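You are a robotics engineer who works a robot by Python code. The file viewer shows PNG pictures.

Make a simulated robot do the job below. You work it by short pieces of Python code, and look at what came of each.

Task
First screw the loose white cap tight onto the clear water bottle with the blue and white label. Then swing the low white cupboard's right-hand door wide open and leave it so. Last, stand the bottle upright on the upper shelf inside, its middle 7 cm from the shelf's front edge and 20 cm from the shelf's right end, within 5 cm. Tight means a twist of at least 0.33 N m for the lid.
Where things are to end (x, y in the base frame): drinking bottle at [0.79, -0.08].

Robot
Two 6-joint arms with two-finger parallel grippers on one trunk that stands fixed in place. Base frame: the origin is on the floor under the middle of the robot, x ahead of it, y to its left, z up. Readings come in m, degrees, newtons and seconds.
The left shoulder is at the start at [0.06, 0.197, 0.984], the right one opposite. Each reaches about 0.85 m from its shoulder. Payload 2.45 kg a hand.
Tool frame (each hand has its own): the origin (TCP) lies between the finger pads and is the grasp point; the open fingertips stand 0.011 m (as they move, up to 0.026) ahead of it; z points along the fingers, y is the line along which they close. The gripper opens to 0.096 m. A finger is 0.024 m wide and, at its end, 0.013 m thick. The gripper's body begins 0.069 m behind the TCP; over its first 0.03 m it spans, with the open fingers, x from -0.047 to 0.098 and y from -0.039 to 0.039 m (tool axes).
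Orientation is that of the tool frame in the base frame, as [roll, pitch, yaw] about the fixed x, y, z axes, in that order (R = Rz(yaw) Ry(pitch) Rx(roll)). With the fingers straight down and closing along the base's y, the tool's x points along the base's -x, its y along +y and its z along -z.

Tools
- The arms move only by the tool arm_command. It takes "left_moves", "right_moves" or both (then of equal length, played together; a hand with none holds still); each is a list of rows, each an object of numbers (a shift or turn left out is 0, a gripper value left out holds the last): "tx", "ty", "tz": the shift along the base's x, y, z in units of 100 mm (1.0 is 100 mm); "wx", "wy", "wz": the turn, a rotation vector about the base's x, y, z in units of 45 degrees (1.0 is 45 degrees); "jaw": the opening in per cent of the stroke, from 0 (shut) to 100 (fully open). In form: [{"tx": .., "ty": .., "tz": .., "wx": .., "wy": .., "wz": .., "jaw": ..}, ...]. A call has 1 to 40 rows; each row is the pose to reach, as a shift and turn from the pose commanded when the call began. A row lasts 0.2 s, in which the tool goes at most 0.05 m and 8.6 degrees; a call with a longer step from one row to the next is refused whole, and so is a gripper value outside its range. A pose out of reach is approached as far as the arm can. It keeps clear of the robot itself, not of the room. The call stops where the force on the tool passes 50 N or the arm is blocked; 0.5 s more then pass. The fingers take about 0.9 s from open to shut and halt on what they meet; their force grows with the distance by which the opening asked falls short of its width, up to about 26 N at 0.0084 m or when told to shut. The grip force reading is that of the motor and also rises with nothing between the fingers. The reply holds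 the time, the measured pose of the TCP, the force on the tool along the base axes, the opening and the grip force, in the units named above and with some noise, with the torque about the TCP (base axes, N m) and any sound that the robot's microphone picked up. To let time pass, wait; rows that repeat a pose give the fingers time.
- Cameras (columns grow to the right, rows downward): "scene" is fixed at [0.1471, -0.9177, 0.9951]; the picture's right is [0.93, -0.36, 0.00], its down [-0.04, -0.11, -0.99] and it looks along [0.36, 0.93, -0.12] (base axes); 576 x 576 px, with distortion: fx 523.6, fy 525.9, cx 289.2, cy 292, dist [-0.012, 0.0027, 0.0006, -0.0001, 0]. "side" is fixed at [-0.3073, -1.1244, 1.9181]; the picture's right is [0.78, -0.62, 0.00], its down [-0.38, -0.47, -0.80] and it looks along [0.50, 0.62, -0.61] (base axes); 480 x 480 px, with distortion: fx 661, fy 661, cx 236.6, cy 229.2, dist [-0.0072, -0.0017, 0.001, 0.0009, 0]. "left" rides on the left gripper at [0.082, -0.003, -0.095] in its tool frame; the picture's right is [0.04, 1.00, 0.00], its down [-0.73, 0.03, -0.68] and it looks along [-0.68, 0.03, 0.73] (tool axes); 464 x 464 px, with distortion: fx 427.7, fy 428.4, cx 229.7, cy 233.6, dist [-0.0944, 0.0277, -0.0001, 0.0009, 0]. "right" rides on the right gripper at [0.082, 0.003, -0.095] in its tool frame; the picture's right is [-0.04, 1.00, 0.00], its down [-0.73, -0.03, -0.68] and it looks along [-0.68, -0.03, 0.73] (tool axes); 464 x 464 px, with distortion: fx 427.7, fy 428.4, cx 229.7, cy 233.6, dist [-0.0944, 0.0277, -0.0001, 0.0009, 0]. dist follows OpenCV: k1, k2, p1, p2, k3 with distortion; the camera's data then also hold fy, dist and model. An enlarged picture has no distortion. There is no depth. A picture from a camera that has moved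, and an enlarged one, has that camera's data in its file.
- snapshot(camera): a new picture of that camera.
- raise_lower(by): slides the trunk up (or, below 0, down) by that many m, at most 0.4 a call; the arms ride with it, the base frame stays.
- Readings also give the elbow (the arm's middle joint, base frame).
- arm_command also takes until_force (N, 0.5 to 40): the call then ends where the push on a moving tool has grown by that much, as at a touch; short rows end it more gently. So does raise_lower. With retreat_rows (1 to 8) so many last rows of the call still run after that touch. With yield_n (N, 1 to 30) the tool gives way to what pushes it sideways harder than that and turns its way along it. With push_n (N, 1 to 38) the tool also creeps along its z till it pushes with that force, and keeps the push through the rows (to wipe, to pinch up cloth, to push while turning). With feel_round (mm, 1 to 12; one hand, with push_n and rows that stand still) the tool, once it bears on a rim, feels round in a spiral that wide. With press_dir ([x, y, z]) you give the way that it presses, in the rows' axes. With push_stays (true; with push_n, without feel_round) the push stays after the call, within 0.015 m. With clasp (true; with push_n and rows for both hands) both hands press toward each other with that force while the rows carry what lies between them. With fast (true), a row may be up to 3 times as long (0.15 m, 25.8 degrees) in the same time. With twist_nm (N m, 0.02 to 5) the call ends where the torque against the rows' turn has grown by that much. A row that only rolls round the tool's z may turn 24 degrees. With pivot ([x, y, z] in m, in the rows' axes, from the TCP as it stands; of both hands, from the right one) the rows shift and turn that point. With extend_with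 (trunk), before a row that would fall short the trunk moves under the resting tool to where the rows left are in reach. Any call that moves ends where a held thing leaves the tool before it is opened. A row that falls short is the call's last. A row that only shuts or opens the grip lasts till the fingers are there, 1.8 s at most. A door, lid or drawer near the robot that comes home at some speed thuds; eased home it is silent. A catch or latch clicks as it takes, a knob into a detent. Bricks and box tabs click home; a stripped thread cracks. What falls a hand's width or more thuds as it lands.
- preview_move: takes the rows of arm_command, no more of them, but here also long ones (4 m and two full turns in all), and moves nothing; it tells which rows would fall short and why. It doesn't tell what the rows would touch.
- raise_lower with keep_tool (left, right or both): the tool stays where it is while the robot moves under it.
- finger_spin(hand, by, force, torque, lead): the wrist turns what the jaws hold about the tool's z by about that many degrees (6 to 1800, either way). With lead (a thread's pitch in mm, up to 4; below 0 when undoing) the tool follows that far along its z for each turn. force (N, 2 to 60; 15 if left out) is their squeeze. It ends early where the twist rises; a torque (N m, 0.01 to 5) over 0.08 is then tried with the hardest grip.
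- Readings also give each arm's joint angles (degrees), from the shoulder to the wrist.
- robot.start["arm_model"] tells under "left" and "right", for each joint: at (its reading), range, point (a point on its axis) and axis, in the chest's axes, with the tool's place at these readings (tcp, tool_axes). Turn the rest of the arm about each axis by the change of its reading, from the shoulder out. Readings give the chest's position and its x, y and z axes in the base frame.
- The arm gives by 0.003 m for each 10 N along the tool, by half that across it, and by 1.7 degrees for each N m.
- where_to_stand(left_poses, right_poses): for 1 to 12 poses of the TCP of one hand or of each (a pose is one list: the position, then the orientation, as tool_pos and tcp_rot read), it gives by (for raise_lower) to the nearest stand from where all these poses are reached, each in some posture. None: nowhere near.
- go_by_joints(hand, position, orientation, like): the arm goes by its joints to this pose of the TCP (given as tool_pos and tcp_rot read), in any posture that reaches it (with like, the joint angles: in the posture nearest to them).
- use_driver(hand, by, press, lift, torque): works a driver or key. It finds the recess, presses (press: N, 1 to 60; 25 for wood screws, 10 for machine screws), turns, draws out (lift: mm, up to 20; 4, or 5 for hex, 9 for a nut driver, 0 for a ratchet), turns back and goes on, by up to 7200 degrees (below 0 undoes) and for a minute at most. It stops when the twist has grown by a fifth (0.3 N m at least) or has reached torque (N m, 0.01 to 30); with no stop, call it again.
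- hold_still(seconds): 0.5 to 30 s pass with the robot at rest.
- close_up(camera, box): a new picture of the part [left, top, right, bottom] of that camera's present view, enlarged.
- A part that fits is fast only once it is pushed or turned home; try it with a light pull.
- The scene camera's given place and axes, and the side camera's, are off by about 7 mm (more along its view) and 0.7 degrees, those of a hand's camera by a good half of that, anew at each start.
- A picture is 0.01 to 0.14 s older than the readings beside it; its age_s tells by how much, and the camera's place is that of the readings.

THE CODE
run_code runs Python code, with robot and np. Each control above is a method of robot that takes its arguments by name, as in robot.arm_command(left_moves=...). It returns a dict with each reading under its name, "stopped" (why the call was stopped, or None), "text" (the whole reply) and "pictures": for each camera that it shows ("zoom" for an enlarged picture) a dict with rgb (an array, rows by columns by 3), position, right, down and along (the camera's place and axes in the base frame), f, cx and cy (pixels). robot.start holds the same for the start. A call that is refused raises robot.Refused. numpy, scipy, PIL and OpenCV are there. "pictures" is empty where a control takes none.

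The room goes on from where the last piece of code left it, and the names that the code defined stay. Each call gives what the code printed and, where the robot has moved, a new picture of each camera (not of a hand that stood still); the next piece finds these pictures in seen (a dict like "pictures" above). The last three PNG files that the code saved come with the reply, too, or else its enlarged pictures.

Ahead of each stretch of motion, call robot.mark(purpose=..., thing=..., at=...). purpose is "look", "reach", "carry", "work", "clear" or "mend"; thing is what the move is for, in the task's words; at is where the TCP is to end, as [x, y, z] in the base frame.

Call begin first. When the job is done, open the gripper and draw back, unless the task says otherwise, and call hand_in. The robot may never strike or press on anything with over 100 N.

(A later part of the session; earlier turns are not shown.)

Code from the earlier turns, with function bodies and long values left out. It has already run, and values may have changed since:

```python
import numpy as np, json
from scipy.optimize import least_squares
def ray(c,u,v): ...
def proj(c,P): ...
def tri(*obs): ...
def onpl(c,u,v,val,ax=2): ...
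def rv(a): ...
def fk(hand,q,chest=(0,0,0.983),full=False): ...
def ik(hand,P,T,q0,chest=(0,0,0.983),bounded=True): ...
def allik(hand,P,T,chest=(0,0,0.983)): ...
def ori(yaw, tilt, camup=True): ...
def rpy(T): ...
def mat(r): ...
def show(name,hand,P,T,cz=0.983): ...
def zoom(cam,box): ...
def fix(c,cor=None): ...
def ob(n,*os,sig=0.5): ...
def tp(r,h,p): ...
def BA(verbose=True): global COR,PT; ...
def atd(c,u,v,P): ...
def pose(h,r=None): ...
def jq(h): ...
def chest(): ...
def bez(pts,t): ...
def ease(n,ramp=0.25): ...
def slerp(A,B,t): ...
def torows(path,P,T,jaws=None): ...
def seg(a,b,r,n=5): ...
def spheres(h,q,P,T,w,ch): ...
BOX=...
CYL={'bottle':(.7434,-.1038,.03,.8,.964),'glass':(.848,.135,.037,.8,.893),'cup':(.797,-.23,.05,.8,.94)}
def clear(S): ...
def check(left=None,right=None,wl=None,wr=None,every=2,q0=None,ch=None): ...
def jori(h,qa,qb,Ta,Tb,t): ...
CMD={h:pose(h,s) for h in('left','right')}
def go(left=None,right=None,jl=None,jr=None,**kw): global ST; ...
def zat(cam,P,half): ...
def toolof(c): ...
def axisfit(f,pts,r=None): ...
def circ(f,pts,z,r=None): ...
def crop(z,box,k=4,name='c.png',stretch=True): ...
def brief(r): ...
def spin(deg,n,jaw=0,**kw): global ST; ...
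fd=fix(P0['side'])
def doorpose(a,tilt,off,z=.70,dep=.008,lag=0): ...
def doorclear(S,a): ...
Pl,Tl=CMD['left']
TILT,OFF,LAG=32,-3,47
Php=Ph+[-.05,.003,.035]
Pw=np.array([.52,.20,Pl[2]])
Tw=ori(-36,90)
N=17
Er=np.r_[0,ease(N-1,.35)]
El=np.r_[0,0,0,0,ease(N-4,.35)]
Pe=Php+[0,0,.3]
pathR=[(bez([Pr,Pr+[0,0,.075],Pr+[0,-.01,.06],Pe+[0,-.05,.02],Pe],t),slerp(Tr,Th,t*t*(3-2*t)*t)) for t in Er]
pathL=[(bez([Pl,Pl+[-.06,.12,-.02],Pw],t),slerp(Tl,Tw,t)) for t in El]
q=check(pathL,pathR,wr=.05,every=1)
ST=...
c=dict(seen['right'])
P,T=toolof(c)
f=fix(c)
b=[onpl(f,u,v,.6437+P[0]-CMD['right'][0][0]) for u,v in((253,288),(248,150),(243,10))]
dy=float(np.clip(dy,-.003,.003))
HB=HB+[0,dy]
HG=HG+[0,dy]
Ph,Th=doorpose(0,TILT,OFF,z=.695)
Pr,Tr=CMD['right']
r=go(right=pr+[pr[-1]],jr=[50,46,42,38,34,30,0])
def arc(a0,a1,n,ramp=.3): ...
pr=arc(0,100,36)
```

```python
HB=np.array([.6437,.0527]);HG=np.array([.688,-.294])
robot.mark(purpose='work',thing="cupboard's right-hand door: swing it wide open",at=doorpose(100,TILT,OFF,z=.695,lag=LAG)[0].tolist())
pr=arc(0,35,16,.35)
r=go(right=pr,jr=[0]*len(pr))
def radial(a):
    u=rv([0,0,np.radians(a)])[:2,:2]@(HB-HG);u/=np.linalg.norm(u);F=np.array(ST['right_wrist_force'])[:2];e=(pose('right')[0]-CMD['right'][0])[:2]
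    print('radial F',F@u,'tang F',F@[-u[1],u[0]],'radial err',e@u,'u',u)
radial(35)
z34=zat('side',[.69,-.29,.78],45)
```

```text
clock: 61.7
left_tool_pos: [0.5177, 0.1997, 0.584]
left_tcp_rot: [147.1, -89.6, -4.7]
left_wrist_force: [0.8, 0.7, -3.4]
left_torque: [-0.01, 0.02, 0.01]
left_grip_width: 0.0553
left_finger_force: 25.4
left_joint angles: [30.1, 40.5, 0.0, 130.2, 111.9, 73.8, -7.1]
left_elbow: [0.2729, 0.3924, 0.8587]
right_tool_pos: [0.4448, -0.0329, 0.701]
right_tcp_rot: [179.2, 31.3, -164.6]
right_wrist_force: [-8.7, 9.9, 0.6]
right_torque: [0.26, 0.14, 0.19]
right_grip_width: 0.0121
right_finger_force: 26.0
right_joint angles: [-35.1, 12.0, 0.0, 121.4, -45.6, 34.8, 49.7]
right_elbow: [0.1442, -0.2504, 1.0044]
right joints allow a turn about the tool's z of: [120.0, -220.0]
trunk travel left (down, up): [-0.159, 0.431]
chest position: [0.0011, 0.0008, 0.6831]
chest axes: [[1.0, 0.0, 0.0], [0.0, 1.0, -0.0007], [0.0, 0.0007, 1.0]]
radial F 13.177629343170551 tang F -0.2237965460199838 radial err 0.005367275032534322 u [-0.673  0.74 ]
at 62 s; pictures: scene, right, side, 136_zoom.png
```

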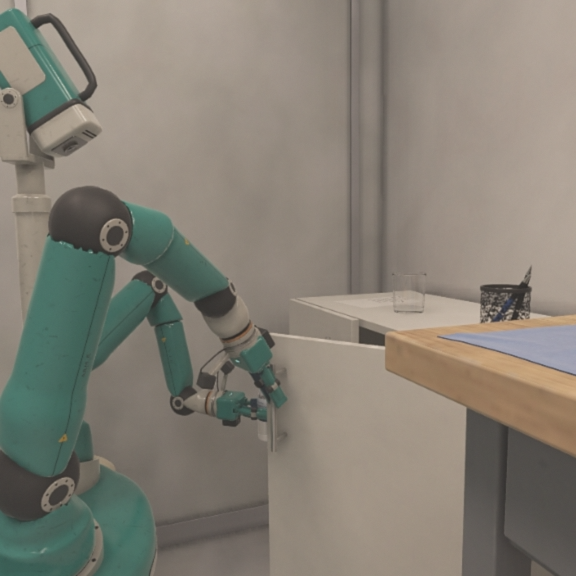

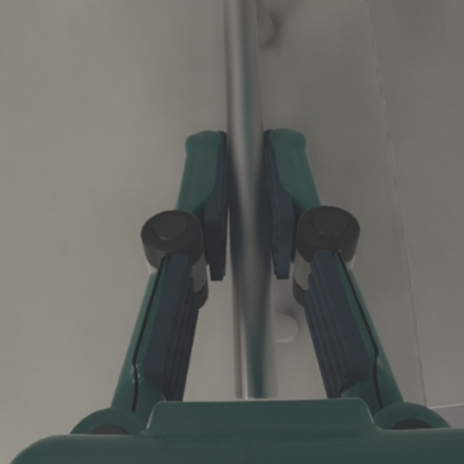

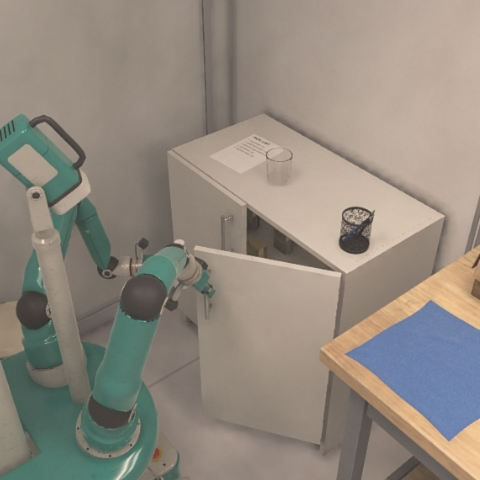

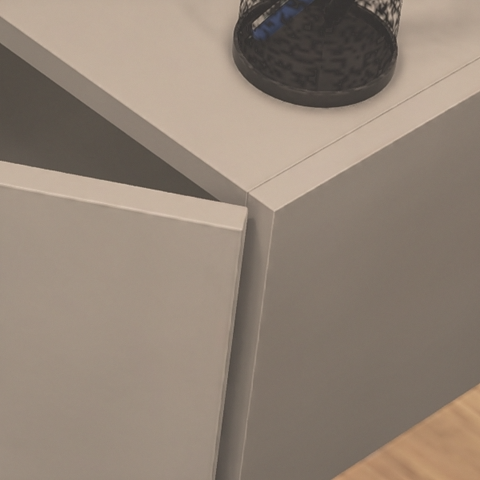

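```python
print(onpl(fix(z34),242,230,.7988),PT['doorRT'])
for a in(35,50,60,70,80,90,100):
    p=np.array([.681,-.30])+.394*np.array([-np.sin(np.radians(a)),np.cos(np.radians(a))]);print(a,p,[np.round(proj(fd,[*p,z])).tolist() for z in(.085,.2,.45)])
HG=np.array([.680,-.2975])
def arc2(a0,a1,n,ramp=.3):
    p=arc(a0,a1,n,ramp);d=CMD['right'][0]-doorpose(a0,TILT,OFF,z=.695,lag=LAG*a0/100)[0]
    return [(P+d*max(0,1-(i+1)/3),T) for i,(P,T) in enumerate(p)]
pr=arc2(35,86,22,.25);check(right=pr,every=4)
```

```text
[ 0.681 -0.299  0.799] [ 0.681 -0.3    0.799]
35 [0.455 0.023] [[203.0, 416.0], [201.0, 394.0], [199.0, 340.0]]
50 [ 0.379 -0.047] [[196.0, 443.0], [195.0, 420.0], [191.0, 366.0]]
60 [ 0.34  -0.103] [[197.0, 461.0], [195.0, 439.0], [192.0, 385.0]]
70 [ 0.311 -0.165] [[201.0, 481.0], [200.0, 459.0], [196.0, 405.0]]
80 [ 0.293 -0.232] [[209.0, 500.0], [208.0, 478.0], [205.0, 425.0]]
90 [ 0.287 -0.3  ] [[222.0, 519.0], [221.0, 497.0], [219.0, 443.0]]
100 [ 0.293 -0.368] [[238.0, 535.0], [238.0, 514.0], [238.0, 461.0]]
0  r [ 0.446 -0.037  0.702] q[-35  12 122 -48  35  51]  cupboard:0.210 handles:0.230 arms:0.196
4  r [ 0.409 -0.07   0.702] q[-32   2 131 -44  32  42]  cupboard:0.246 handles:0.280 arms:0.236
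8  r [ 0.369 -0.127  0.702] q[-23 -10 139 -30  30  15]  cupboard:0.285 table:0.299 arms:0.278
12  r [ 0.341 -0.191  0.702] q[ -5 -20 141  -7  33 -27]  table:0.249 leg:0.290 arms:0.278
16  r [ 0.327 -0.26   0.702] q[ 18 -22 136  12  43 -68]  table:0.188 leg:0.233 arms:0.278
20  r [ 0.325 -0.31   0.702] q[ 32 -18 129  18  52 -88]  table:0.145 leg:0.190 arms:0.278
21  r [ 0.325 -0.312  0.702] q[ 32 -18 129  18  52 -88]  table:0.143 leg:0.188 arms:0.278
max step [ 0.017  1.499 11.412]
at 62 s; pictures: none, as the robot has not moved
```

```python
r=go(right=pr,jr=[0]*len(pr));radial(86)
if not r['stopped'] and np.linalg.norm(r['right_wrist_force'])<12:
    pr=arc2(86,101,12,.15)
    r=go(right=pr,jr=[0]*len(pr),until_force=8);radial(101)
z35=zat('side',[.75,-.05,.55],80)
```

```text
clock: 66.6
left_tool_pos: [0.518, 0.1994, 0.5838]
left_tcp_rot: [151.1, -89.5, -8.6]
left_wrist_force: [-0.3, 0.7, -2.3]
left_torque: [-0.03, 0.02, -0.03]
left_grip_width: 0.0553
left_finger_force: 25.4
left_joint angles: [30.1, 40.5, 0.0, 130.2, 111.9, 73.8, -7.1]
left_elbow: [0.2729, 0.3924, 0.8587]
right_tool_pos: [0.3257, -0.3127, 0.7018]
right_tcp_rot: [179.9, 31.6, -137.6]
right_wrist_force: [-0.1, 0.5, 0.0]
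right_torque: [0.11, 0.13, 0.06]
right_grip_width: 0.0121
right_finger_force: 25.8
right_joint angles: [31.9, -17.8, 0.0, 128.8, 17.7, 52.0, -87.3]
right_elbow: [0.0025, -0.2737, 1.0067]
right joints allow a turn about the tool's z of: [260.0, -80.0]
trunk travel left (down, up): [-0.159, 0.431]
chest position: [0.0014, 0.0004, 0.6831]
chest axes: [[1.0, 0.0, -0.0006], [0.0, 1.0, 0.0], [0.0006, 0.0, 1.0]]
radial F 0.0832105967348345 tang F -0.5030665926008532 radial err -0.0006819118725572573 u [-0.999 -0.033]
clock: 70.9
left_tool_pos: [0.518, 0.1995, 0.5837]
left_tcp_rot: [149.9, -89.4, -7.5]
left_wrist_force: [-0.7, -0.1, -2.4]
left_torque: [0.03, 0.0, -0.02]
left_grip_width: 0.0553
left_finger_force: 24.9
left_joint angles: [30.1, 40.5, 0.0, 130.2, 111.9, 73.8, -7.1]
left_elbow: [0.2729, 0.3924, 0.8587]
right_tool_pos: [0.3411, -0.4038, 0.7014]
right_tcp_rot: [-179.9, 31.5, -129.7]
right_wrist_force: [2.7, 1.2, 1.3]
right_torque: [-0.05, -0.04, 0.02]
right_grip_width: 0.0121
right_finger_force: 25.8
right_joint angles: [45.2, -4.8, 0.0, 110.1, 19.3, 65.3, -105.7]
right_elbow: [0.0661, -0.3191, 1.0012]
right joints allow a turn about the tool's z of: [270.0, -60.0]
trunk travel left (down, up): [-0.159, 0.431]
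chest position: [0.0014, 0.0005, 0.6831]
chest axes: [[1.0, 0.0, -0.0007], [0.0, 1.0, -0.0002], [0.0007, 0.0002, 1.0]]
radial F -2.932352425707889 tang F -0.36236618419088096 radial err -0.0004401196079075254 u [-0.957 -0.291]
at 71 s; pictures: scene, right, side, 141_zoom.png
```

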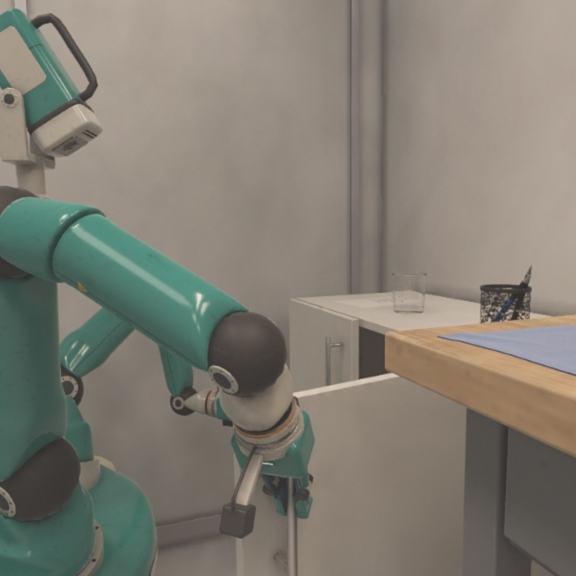

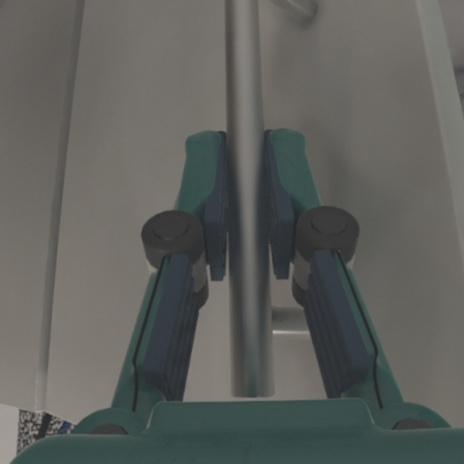

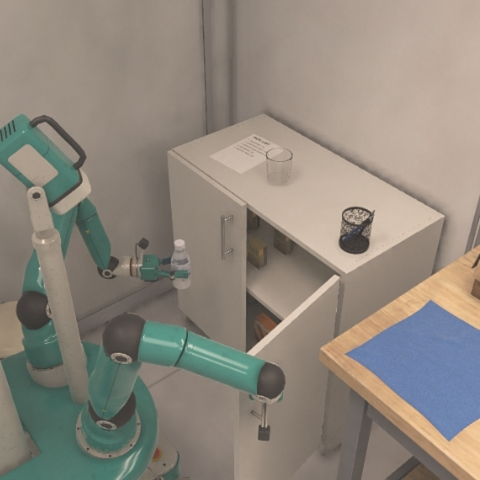

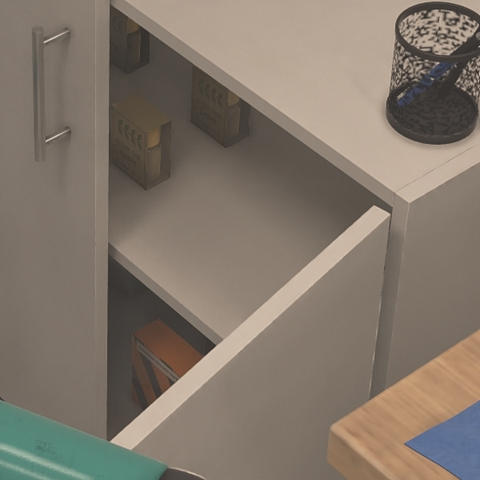

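```python
f=fix(z35)
for x in(.71,.72,.73):print([onpl(f,u,v,x,0) for u,v in((110,243),(223,338),(110,255))])
zs=onpl(f,166,290,.72,0)[2]
print('boxes',[onpl(f,u,v,zs) for u,v in((147,190),(171,177),(224,147),(249,134),(192,124))])
z36=zoom('left',[0,0,464,464])
z37=zoom('left',[290,0,464,174])
z38=zoom('side',[235,225,315,345])
```

```text
[array([0.71 , 0.107, 0.459]), array([ 0.71 , -0.076,  0.458]), array([0.71 , 0.107, 0.441])]
[array([0.72 , 0.119, 0.444]), array([ 0.72 , -0.066,  0.443]), array([0.72 , 0.119, 0.427])]
[array([0.73 , 0.131, 0.43 ]), array([ 0.73 , -0.055,  0.429]), array([0.73 , 0.131, 0.412])]
boxes [array([0.809, 0.162, 0.444]), array([0.845, 0.162, 0.444]), array([0.928, 0.164, 0.444]), array([0.966, 0.164, 0.444]), array([0.927, 0.22 , 0.444])]
at 71 s; pictures: 143_zoom.png, 144_zoom.png, 145_zoom.png
```

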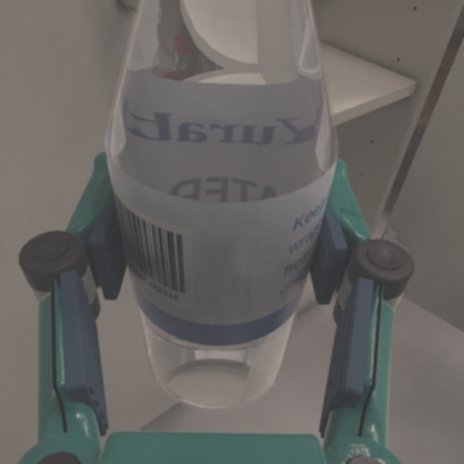

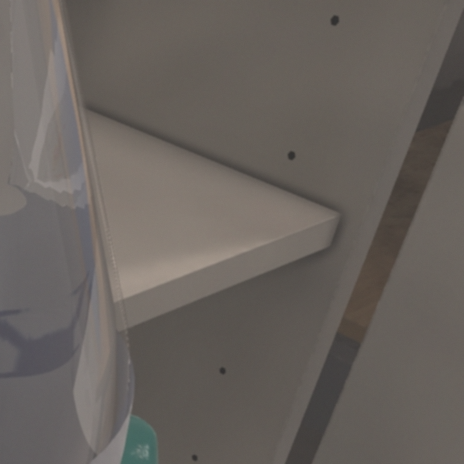

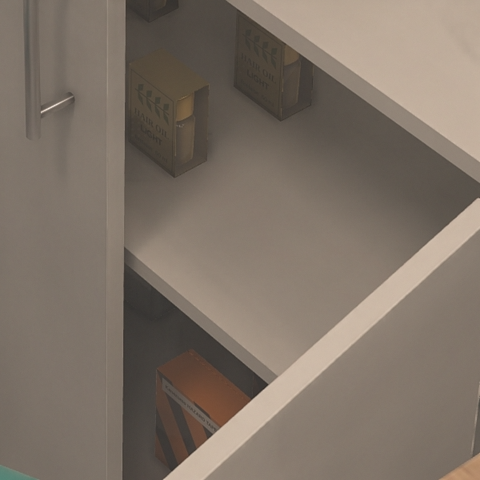

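```python
fl=fix(z37);o,d1=ray(f,110,243);_,d2=ray(f,223,338);n=np.cross(d1,d2)
for u,v in((340,213),(122,299)):
    a,d=ray(fl,u,v);print('shelf edge',a+d*((o-a)@n)/(d@n))
BOX={'Ldoor':([.681,.096,.08],[.70,.50,.80]),'top':([.70,-.30,.78],[1.1,.5,.802]),'shelf':([.72,-.283,.425],[1.1,.48,.444]),'Rside':([.70,-.302,0],[1.1,-.283,.8]),'handles':([.636,.135,.585],[.68,.152,.757]),'table':([.40,-1.3,.85],[1.2,-.50,.90]),'leg':([.44,-1.3,0],[1.2,-.53,.85]),'boxes':([.80,.15,.44],[1,.4,.56])}
Pl,Tl=CMD['left'];Pr,Tr=CMD['right']
Tt=ori(-36,90);Pt=np.array([.79,-.081,.444+.069])-Tt[:,2]*.002;Pa=Pt+[0,0,.018]
N=20
pathL=[(bez([Pl,Pl+[.03,-.12,-.01],Pa-Tt[:,2]*.16+[0,-.03,.02],Pa],t),slerp(Tl,Tt,t)) for t in ease(N,.3)]
hd=np.array([np.cos(np.radians(50.5)),np.sin(np.radians(50.5)),0])
Er=np.r_[0,0,ease(9,.4),np.ones(N-11)]
pathR=[(Pr+(-hd*.09+[0,0,.05])*t,Tr) for t in Er];jr=[27 if t<.5 else 60 for t in Er]
q=check(pathL,pathR,wr=.03)
print('bottle vs left door/handle',min(min(v for k,v in clear(np.array([[*(p+[0,0,z]),.03] for z in(-.04,0,.04,.08)])).items() if k!='shelf') for p,t in pathL))
print('right vs door',[round(doorclear(spheres('right',jq('right'),p,t,j*.00096,chest()),101),3) for (p,t),j in zip(pathR[:11],jr)])
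print(robot.preview_move(left_moves=torows(pathL+[(Pt-[0,0,.015],Tt)],Pl,Tl),right_moves=torows(pathR+pathR[-1:],Pr,Tr))['text'])
```

```text
shelf edge [ 0.725 -0.301  0.436]
shelf edge [ 0.728 -0.131  0.432]
0  l [0.521 0.197 0.584] q[ 29  41 131 115  75  -9]  handles:0.094 Ldoor:0.116 r [ 0.34  -0.403  0.702] q[  46   -5  110   20   66 -106]  table:0.068 leg:0.108 arms:0.278
2  l [0.528 0.175 0.582] q[ 25  43 131 119  76 -11]  handles:0.076 Ldoor:0.109 r [ 0.339 -0.406  0.703] q[  46   -5  110   20   66 -107]  table:0.069 leg:0.109 arms:0.278
4  l [0.544 0.137 0.578] q[ 19  46 130 126  76 -13]  handles:0.049 Ldoor:0.093 r [ 0.325 -0.422  0.715] q[  49   -5  107   20   70 -109]  table:0.074 leg:0.113 arms:0.278
6  l [0.569 0.096 0.572] q[ 11  50 126 134  76 -14]  handles:0.029 Ldoor:0.068 r [ 0.307 -0.443  0.731] q[  54   -5  103   20   76 -112]  table:0.082 leg:0.121 arms:0.278
8  l [0.599 0.057 0.565] q[  5  55 119 140  74 -12]  handles:0.038 Ldoor:0.040 r [ 0.291 -0.464  0.745] q[  58   -5   98   20   81 -114]  table:0.094 leg:0.127 arms:0.278
10  l [0.636 0.021 0.558] q[  0  60 110 144  70 -10]  Ldoor:0.038 handles:0.052 r [ 0.283 -0.473  0.752] q[  60   -4   96   20   84 -115]  table:0.101 leg:0.130 arms:0.278
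12  l [ 0.676 -0.012  0.55 ] q[ -4  65  98 146  64  -7]  Ldoor:0.042 handles:0.052 r [ 0.283 -0.473  0.752] q[  60   -4   96   20   84 -115]  table:0.101 leg:0.130 arms:0.278
14  l [ 0.72  -0.042  0.542] q[ -6  72  83 147  56  -3]  Ldoor:0.039 handles:0.061 r [ 0.283 -0.473  0.752] q[  60   -4   96   20   84 -115]  table:0.101 leg:0.130 arms:0.278
16  l [ 0.761 -0.066  0.535] q[ -8  79  67 145  48   3]  Ldoor:0.039 shelf:0.050 r [ 0.283 -0.473  0.752] q[  60   -4   96   20   84 -115]  table:0.101 leg:0.130 arms:0.276
18  l [ 0.785 -0.078  0.532] q[ -9  84  54 142  43   8]  Ldoor:0.038 shelf:0.039 r [ 0.283 -0.473  0.752] q[  60   -4   96   20   84 -115]  table:0.101 leg:0.130 arms:0.274
19  l [ 0.788 -0.08   0.531] q[ -9  85  52 141  42   9]  Ldoor:0.037 shelf:0.038 r [ 0.283 -0.473  0.752] q[  60   -4   96   20   84 -115]  table:0.101 leg:0.130 arms:0.274
max step [0.027 1.736 8.21 ]
bottle vs left door/handle 0.04784449476975047
right vs door [np.float64(0.007), np.float64(0.007), np.float64(0.008), np.float64(0.014), np.float64(0.022), np.float64(0.031), np.float64(0.032), np.float64(0.044), np.float64(0.056), np.float64(0.065), np.float64(0.067)]
every row is in reach
at 71 s; pictures: scene, side
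```

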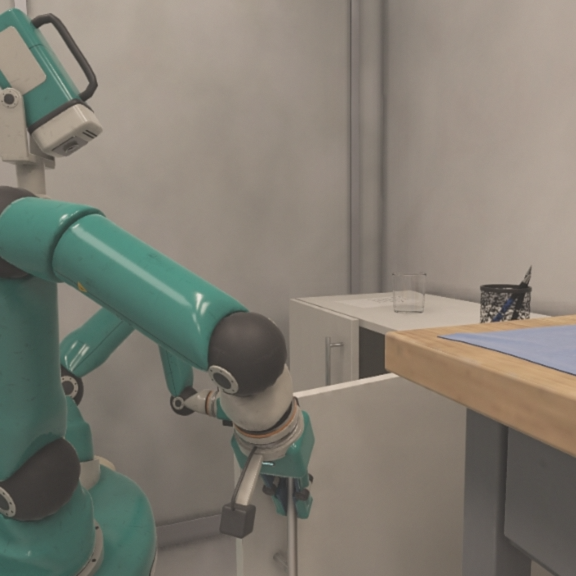

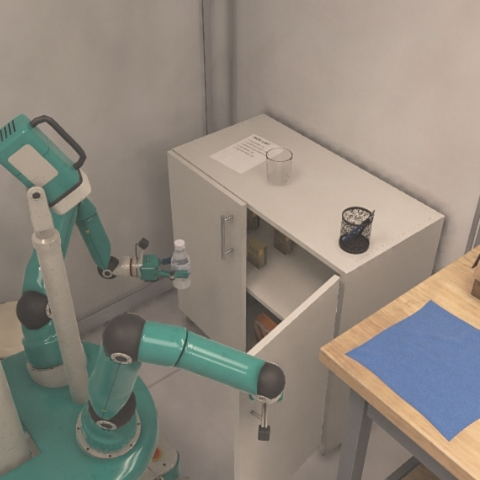

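```python
robot.mark(purpose='clear',thing="handle of the cupboard's right-hand door",at=pathR[-1][0].tolist())
r=go(right=pathR[1:11],jr=jr[1:11])
pathL=[(bez([Pl,Pl+[.0,-.13,-.02],Pa-Tt[:,2]*.16+[0,-.035,.02],Pa],t),slerp(Tl,Tt,t)) for t in ease(18,.3)]
robot.mark(purpose='carry',thing='water bottle to the upper shelf',at=Pt.tolist())
if not r['stopped']: r=go(left=pathL,jl=[45]*len(pathL))
z39=zat('side',[.76,-.05,.53],60)
```

```text
clock: 73.7
left_tool_pos: [0.518, 0.1994, 0.5838]
left_tcp_rot: [150.5, -89.3, -8.0]
left_wrist_force: [-0.2, 0.6, -3.3]
left_torque: [0.01, 0.0, 0.0]
left_grip_width: 0.0553
left_finger_force: 25.6
left_joint angles: [30.1, 40.5, 0.0, 130.2, 111.9, 73.8, -7.1]
left_elbow: [0.2729, 0.3924, 0.8587]
right_tool_pos: [0.2811, -0.4722, 0.7525]
right_tcp_rot: [-179.9, 31.6, -129.8]
right_wrist_force: [0.2, -0.1, -0.1]
right_torque: [0.01, -0.02, 0.0]
right_grip_width: 0.0577
right_finger_force: 0.1
right_joint angles: [60.0, -4.7, 0.0, 95.7, 19.8, 83.7, -115.1]
right_elbow: [0.0654, -0.3191, 0.9965]
right joints allow a turn about the tool's z of: [280.0, -50.0]
trunk travel left (down, up): [-0.159, 0.431]
chest position: [0.0014, 0.0005, 0.6831]
chest axes: [[1.0, 0.0, -0.0006], [0.0, 1.0, -0.0001], [0.0006, 0.0001, 1.0]]
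clock: 77.8
left_tool_pos: [0.785, -0.0802, 0.529]
left_tcp_rot: [149.1, -89.3, -6.7]
left_wrist_force: [-0.7, 0.1, -3.1]
left_torque: [-0.06, -0.02, 0.02]
left_grip_width: 0.0553
left_finger_force: 25.3
left_joint angles: [-8.5, 84.7, 0.0, 52.9, 137.8, 41.8, 11.8]
left_elbow: [0.3911, 0.1485, 0.6975]
right_tool_pos: [0.2815, -0.4721, 0.7522]
right_tcp_rot: [-179.9, 31.6, -129.8]
right_wrist_force: [0.3, 0.4, 0.1]
right_torque: [0.02, 0.02, 0.0]
right_grip_width: 0.0577
right_finger_force: 0.1
right_joint angles: [60.0, -4.7, 0.0, 95.7, 19.7, 83.6, -115.0]
right_elbow: [0.0654, -0.3191, 0.9965]
left joints allow a turn about the tool's z of: [180.0, -160.0]
trunk travel left (down, up): [-0.159, 0.431]
chest position: [0.0016, 0.0004, 0.6831]
chest axes: [[1.0, 0.0, -0.0009], [0.0, 1.0, 0.0001], [0.0009, -0.0001, 1.0]]
at 78 s; pictures: scene, right, left, side, 151_zoom.png
```

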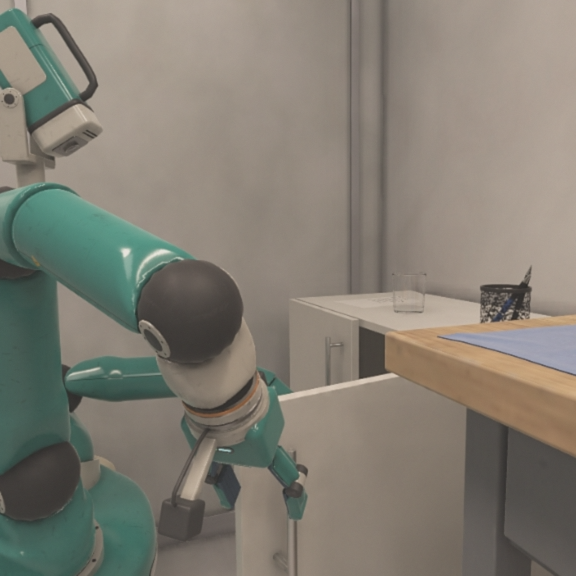

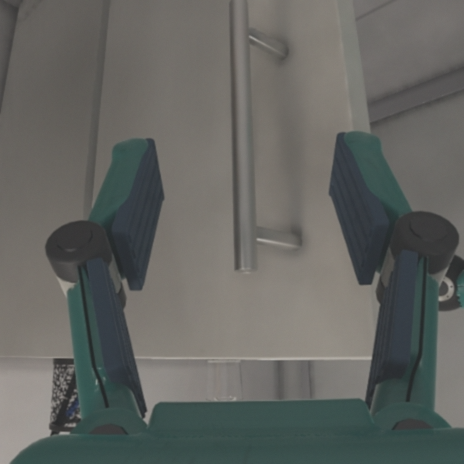

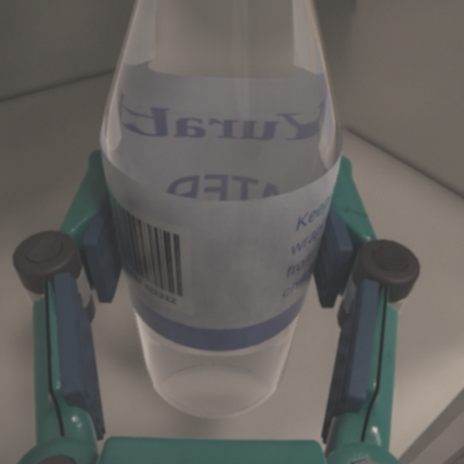

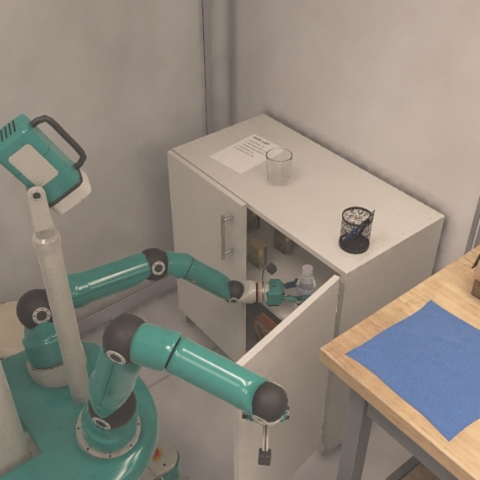

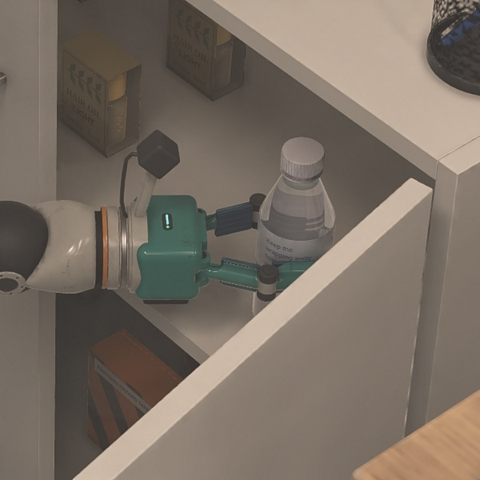

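```python
Pl,Tl=CMD['left']
pl=[(Pl+[.003*min(1,i/3),0,-.0025*i],Tl) for i in range(1,15)]
r=go(left=pl,jl=[45]*len(pl),until_force=4)
z39=zat('side',[.76,-.05,.53],60)
```

```text
clock: 79.6
left_tool_pos: [0.7904, -0.0802, 0.5196]
left_tcp_rot: [147.8, -89.4, -5.5]
left_wrist_force: [0.2, -1.0, -1.3]
left_torque: [-0.02, -0.02, 0.0]
left_grip_width: 0.0553
left_finger_force: 25.2
left_joint angles: [-8.0, 87.3, 0.0, 48.9, 136.2, 41.1, 13.4]
left_elbow: [0.3931, 0.1442, 0.682]
right_tool_pos: [0.2813, -0.4721, 0.7521]
right_tcp_rot: [-179.9, 31.6, -129.8]
right_wrist_force: [0.5, -0.3, -0.6]
right_torque: [0.0, 0.02, 0.0]
right_grip_width: 0.0577
right_finger_force: 0.1
right_joint angles: [60.0, -4.7, 0.0, 95.7, 19.7, 83.6, -115.0]
right_elbow: [0.0654, -0.3191, 0.9965]
left joints allow a turn about the tool's z of: [180.0, -160.0]
trunk travel left (down, up): [-0.16, 0.43]
chest position: [0.0015, 0.0004, 0.683]
chest axes: [[1.0, 0.0, -0.0007], [0.0, 1.0, 0.0001], [0.0007, -0.0001, 1.0]]
stopped in row 7 (left hand): the force on the tool changed by as much as was asked; the commanded pose now lies on the row's line, as far along as the tool got
at 80 s; pictures: scene, left, side, 155_zoom.png
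```

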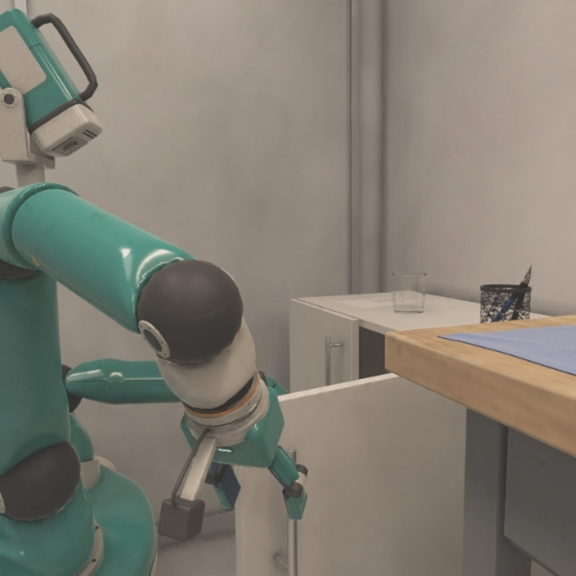

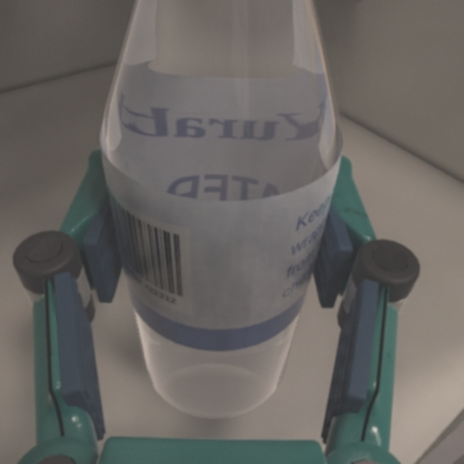

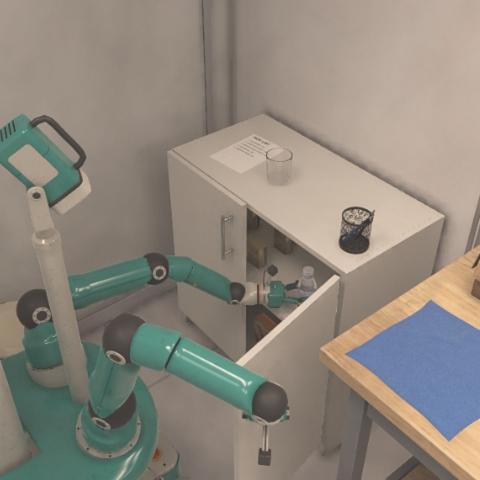

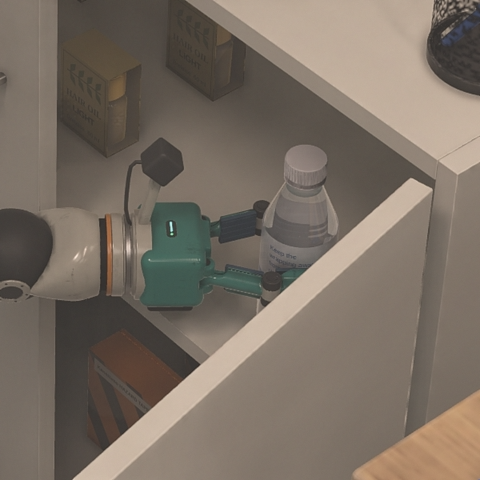

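```python
CMD['left']=(pose('left')[0],Tl);Pl=CMD['left'][0];BOX['shelf']=([.716,-.283,.43],[1.1,.48,.451]);CYL['bottle']=(.792,-.081,.0295,.45,.62)
Pe=np.array([.59,-.02,.55])
out=[(bez([Pl,Pl-Tl[:,2]*.09,Pl-Tl[:,2]*.10+[-.03,0,.01],Pe],t),Tl) for t in ease(13,.35)]
check(left=out,wl=.096,every=1)
m=min(min(clear(spheres('left',ik('left',p,t,jq('left'),chest())[0],p,t,.096,chest())).values()) for p,t in out);print(m)
if m>.006:
    robot.mark(purpose='clear',thing='water bottle',at=Pe.tolist())
    r=go(left=[(Pl,Tl)]+out,jl=[100]*14)
    z40=zat('side',[.76,-.05,.53],60)
```

```text
0  l [ 0.787 -0.077  0.52 ] q[ -8  86  52 141  43   9]  bottle:0.011 shelf:0.019 arms:0.274
1  l [ 0.776 -0.07   0.52 ] q[ -8  84  58 142  46   6]  bottle:0.011 shelf:0.022 arms:0.275
2  l [ 0.76 -0.06  0.52] q[ -7  81  66 144  49   3]  bottle:0.016 shelf:0.028 arms:0.277
3  l [ 0.742 -0.049  0.521] q[ -6  77  73 145  53   0]  bottle:0.026 Ldoor:0.032 arms:0.278
4  l [ 0.724 -0.04   0.523] q[ -5  75  80 146  57  -2]  Ldoor:0.037 bottle:0.039 arms:0.278
5  l [ 0.706 -0.034  0.526] q[ -5  72  86 146  60  -5]  Ldoor:0.040 bottle:0.052 arms:0.278
6  l [ 0.687 -0.028  0.529] q[ -5  70  92 147  63  -7]  Ldoor:0.041 shelf:0.064 arms:0.278
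7  l [ 0.668 -0.025  0.533] q[ -5  68  98 148  66  -9]  Ldoor:0.038 shelf:0.068 arms:0.278
8  l [ 0.647 -0.022  0.537] q[ -5  66 103 149  69 -11]  Ldoor:0.042 shelf:0.076 arms:0.278
9  l [ 0.626 -0.021  0.542] q[ -5  64 109 150  72 -13]  Ldoor:0.054 handles:0.082 arms:0.278
10  l [ 0.608 -0.02   0.546] q[ -5  63 113 151  75 -14]  Ldoor:0.067 handles:0.083 arms:0.278
11  l [ 0.595 -0.02   0.549] q[ -6  62 116 151  77 -16]  Ldoor:0.075 handles:0.085 arms:0.278
12  l [ 0.59 -0.02  0.55] q[ -6  62 118 151  78 -16]  Ldoor:0.078 handles:0.086 arms:0.278
max step [0.022 1.65  7.61 ]
0.011467843136032703
clock: 84.0
left_tool_pos: [0.5871, -0.0193, 0.5472]
left_tcp_rot: [140.1, -89.5, 2.3]
left_wrist_force: [-0.4, -0.1, 0.0]
left_torque: [0.03, 0.01, 0.02]
left_grip_width: 0.0958
left_finger_force: 0.1
left_joint angles: [-5.0, 61.1, 0.0, 117.4, 149.0, 76.4, -15.1]
left_elbow: [0.3689, 0.2181, 0.8146]
right_tool_pos: [0.2812, -0.4721, 0.7523]
right_tcp_rot: [-179.9, 31.6, -129.8]
right_wrist_force: [-0.4, -0.5, 0.4]
right_torque: [-0.03, 0.0, 0.03]
right_grip_width: 0.0577
right_finger_force: 0.1
right_joint angles: [60.0, -4.7, 0.0, 95.7, 19.7, 83.6, -115.0]
right_elbow: [0.0654, -0.3191, 0.9965]
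left joints allow a turn about the tool's z of: [150.0, -180.0]
trunk travel left (down, up): [-0.16, 0.43]
chest position: [0.0014, 0.0004, 0.6831]
chest axes: [[1.0, 0.0, -0.0006], [0.0, 1.0, 0.0], [0.0006, 0.0, 1.0]]
at 84 s; pictures: scene, left, side, 159_zoom.png
```

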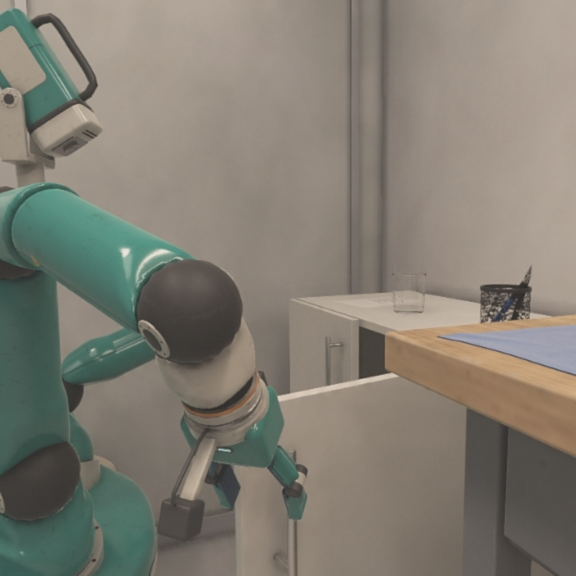

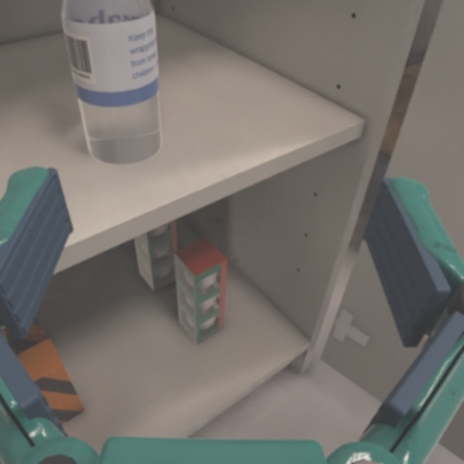

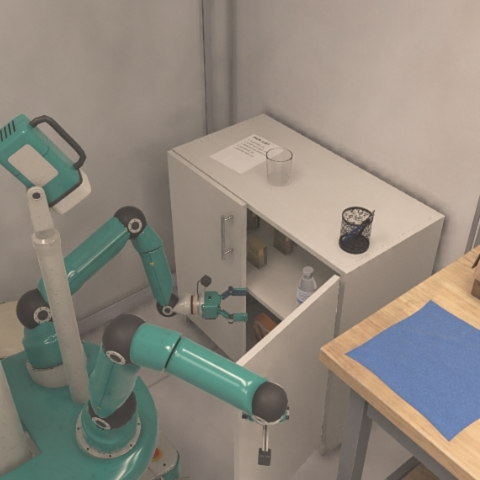

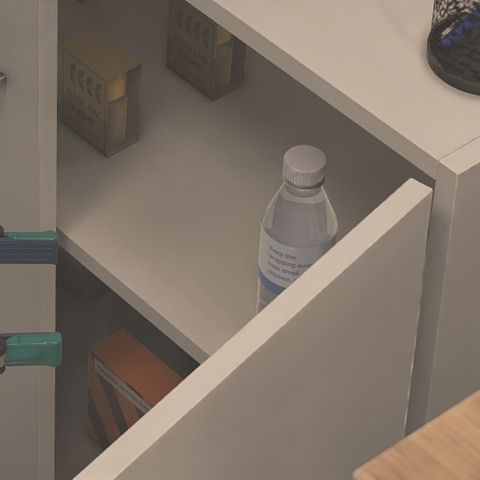

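```python
c=dict(seen['left']);c['name']='left';f=fix(c)
Q=np.array([onpl(f,u,v,.45)[:2] for u,v in((90,155),(104,162),(122,164),(145,160),(160,150))])
b=least_squares(lambda x:np.linalg.norm(Q-x,axis=1)-.028,[.8,-.09]).x
k=onpl(f,364,120,.45);e=onpl(f,70,247,.45)
print('bottle',b,'corner',k,'edge',e,'from front',b[0]-(k[0]+e[0])/2,'from right',b[1]-k[1])
print('cap by side cam',onpl(fix(z40),304.5,159,.45+.1675))
f=fix(z40);a=onpl(f,412,179,.7988);d=onpl(f,73,479,.7988)-a;print('door angle',np.degrees(np.arctan2(-d[0],d[1])))
```

```text
bottle [ 0.787 -0.076] corner [ 0.708 -0.267  0.45 ] edge [0.705 0.003 0.45 ] from front 0.08058312980919113 from right 0.19099183973693692
cap by side cam [ 0.79  -0.082  0.618]
door angle 100.48888906620708
at 84 s; pictures: none, as the robot has not moved
```

Request:
hand_in()

```text
Handed in.
```

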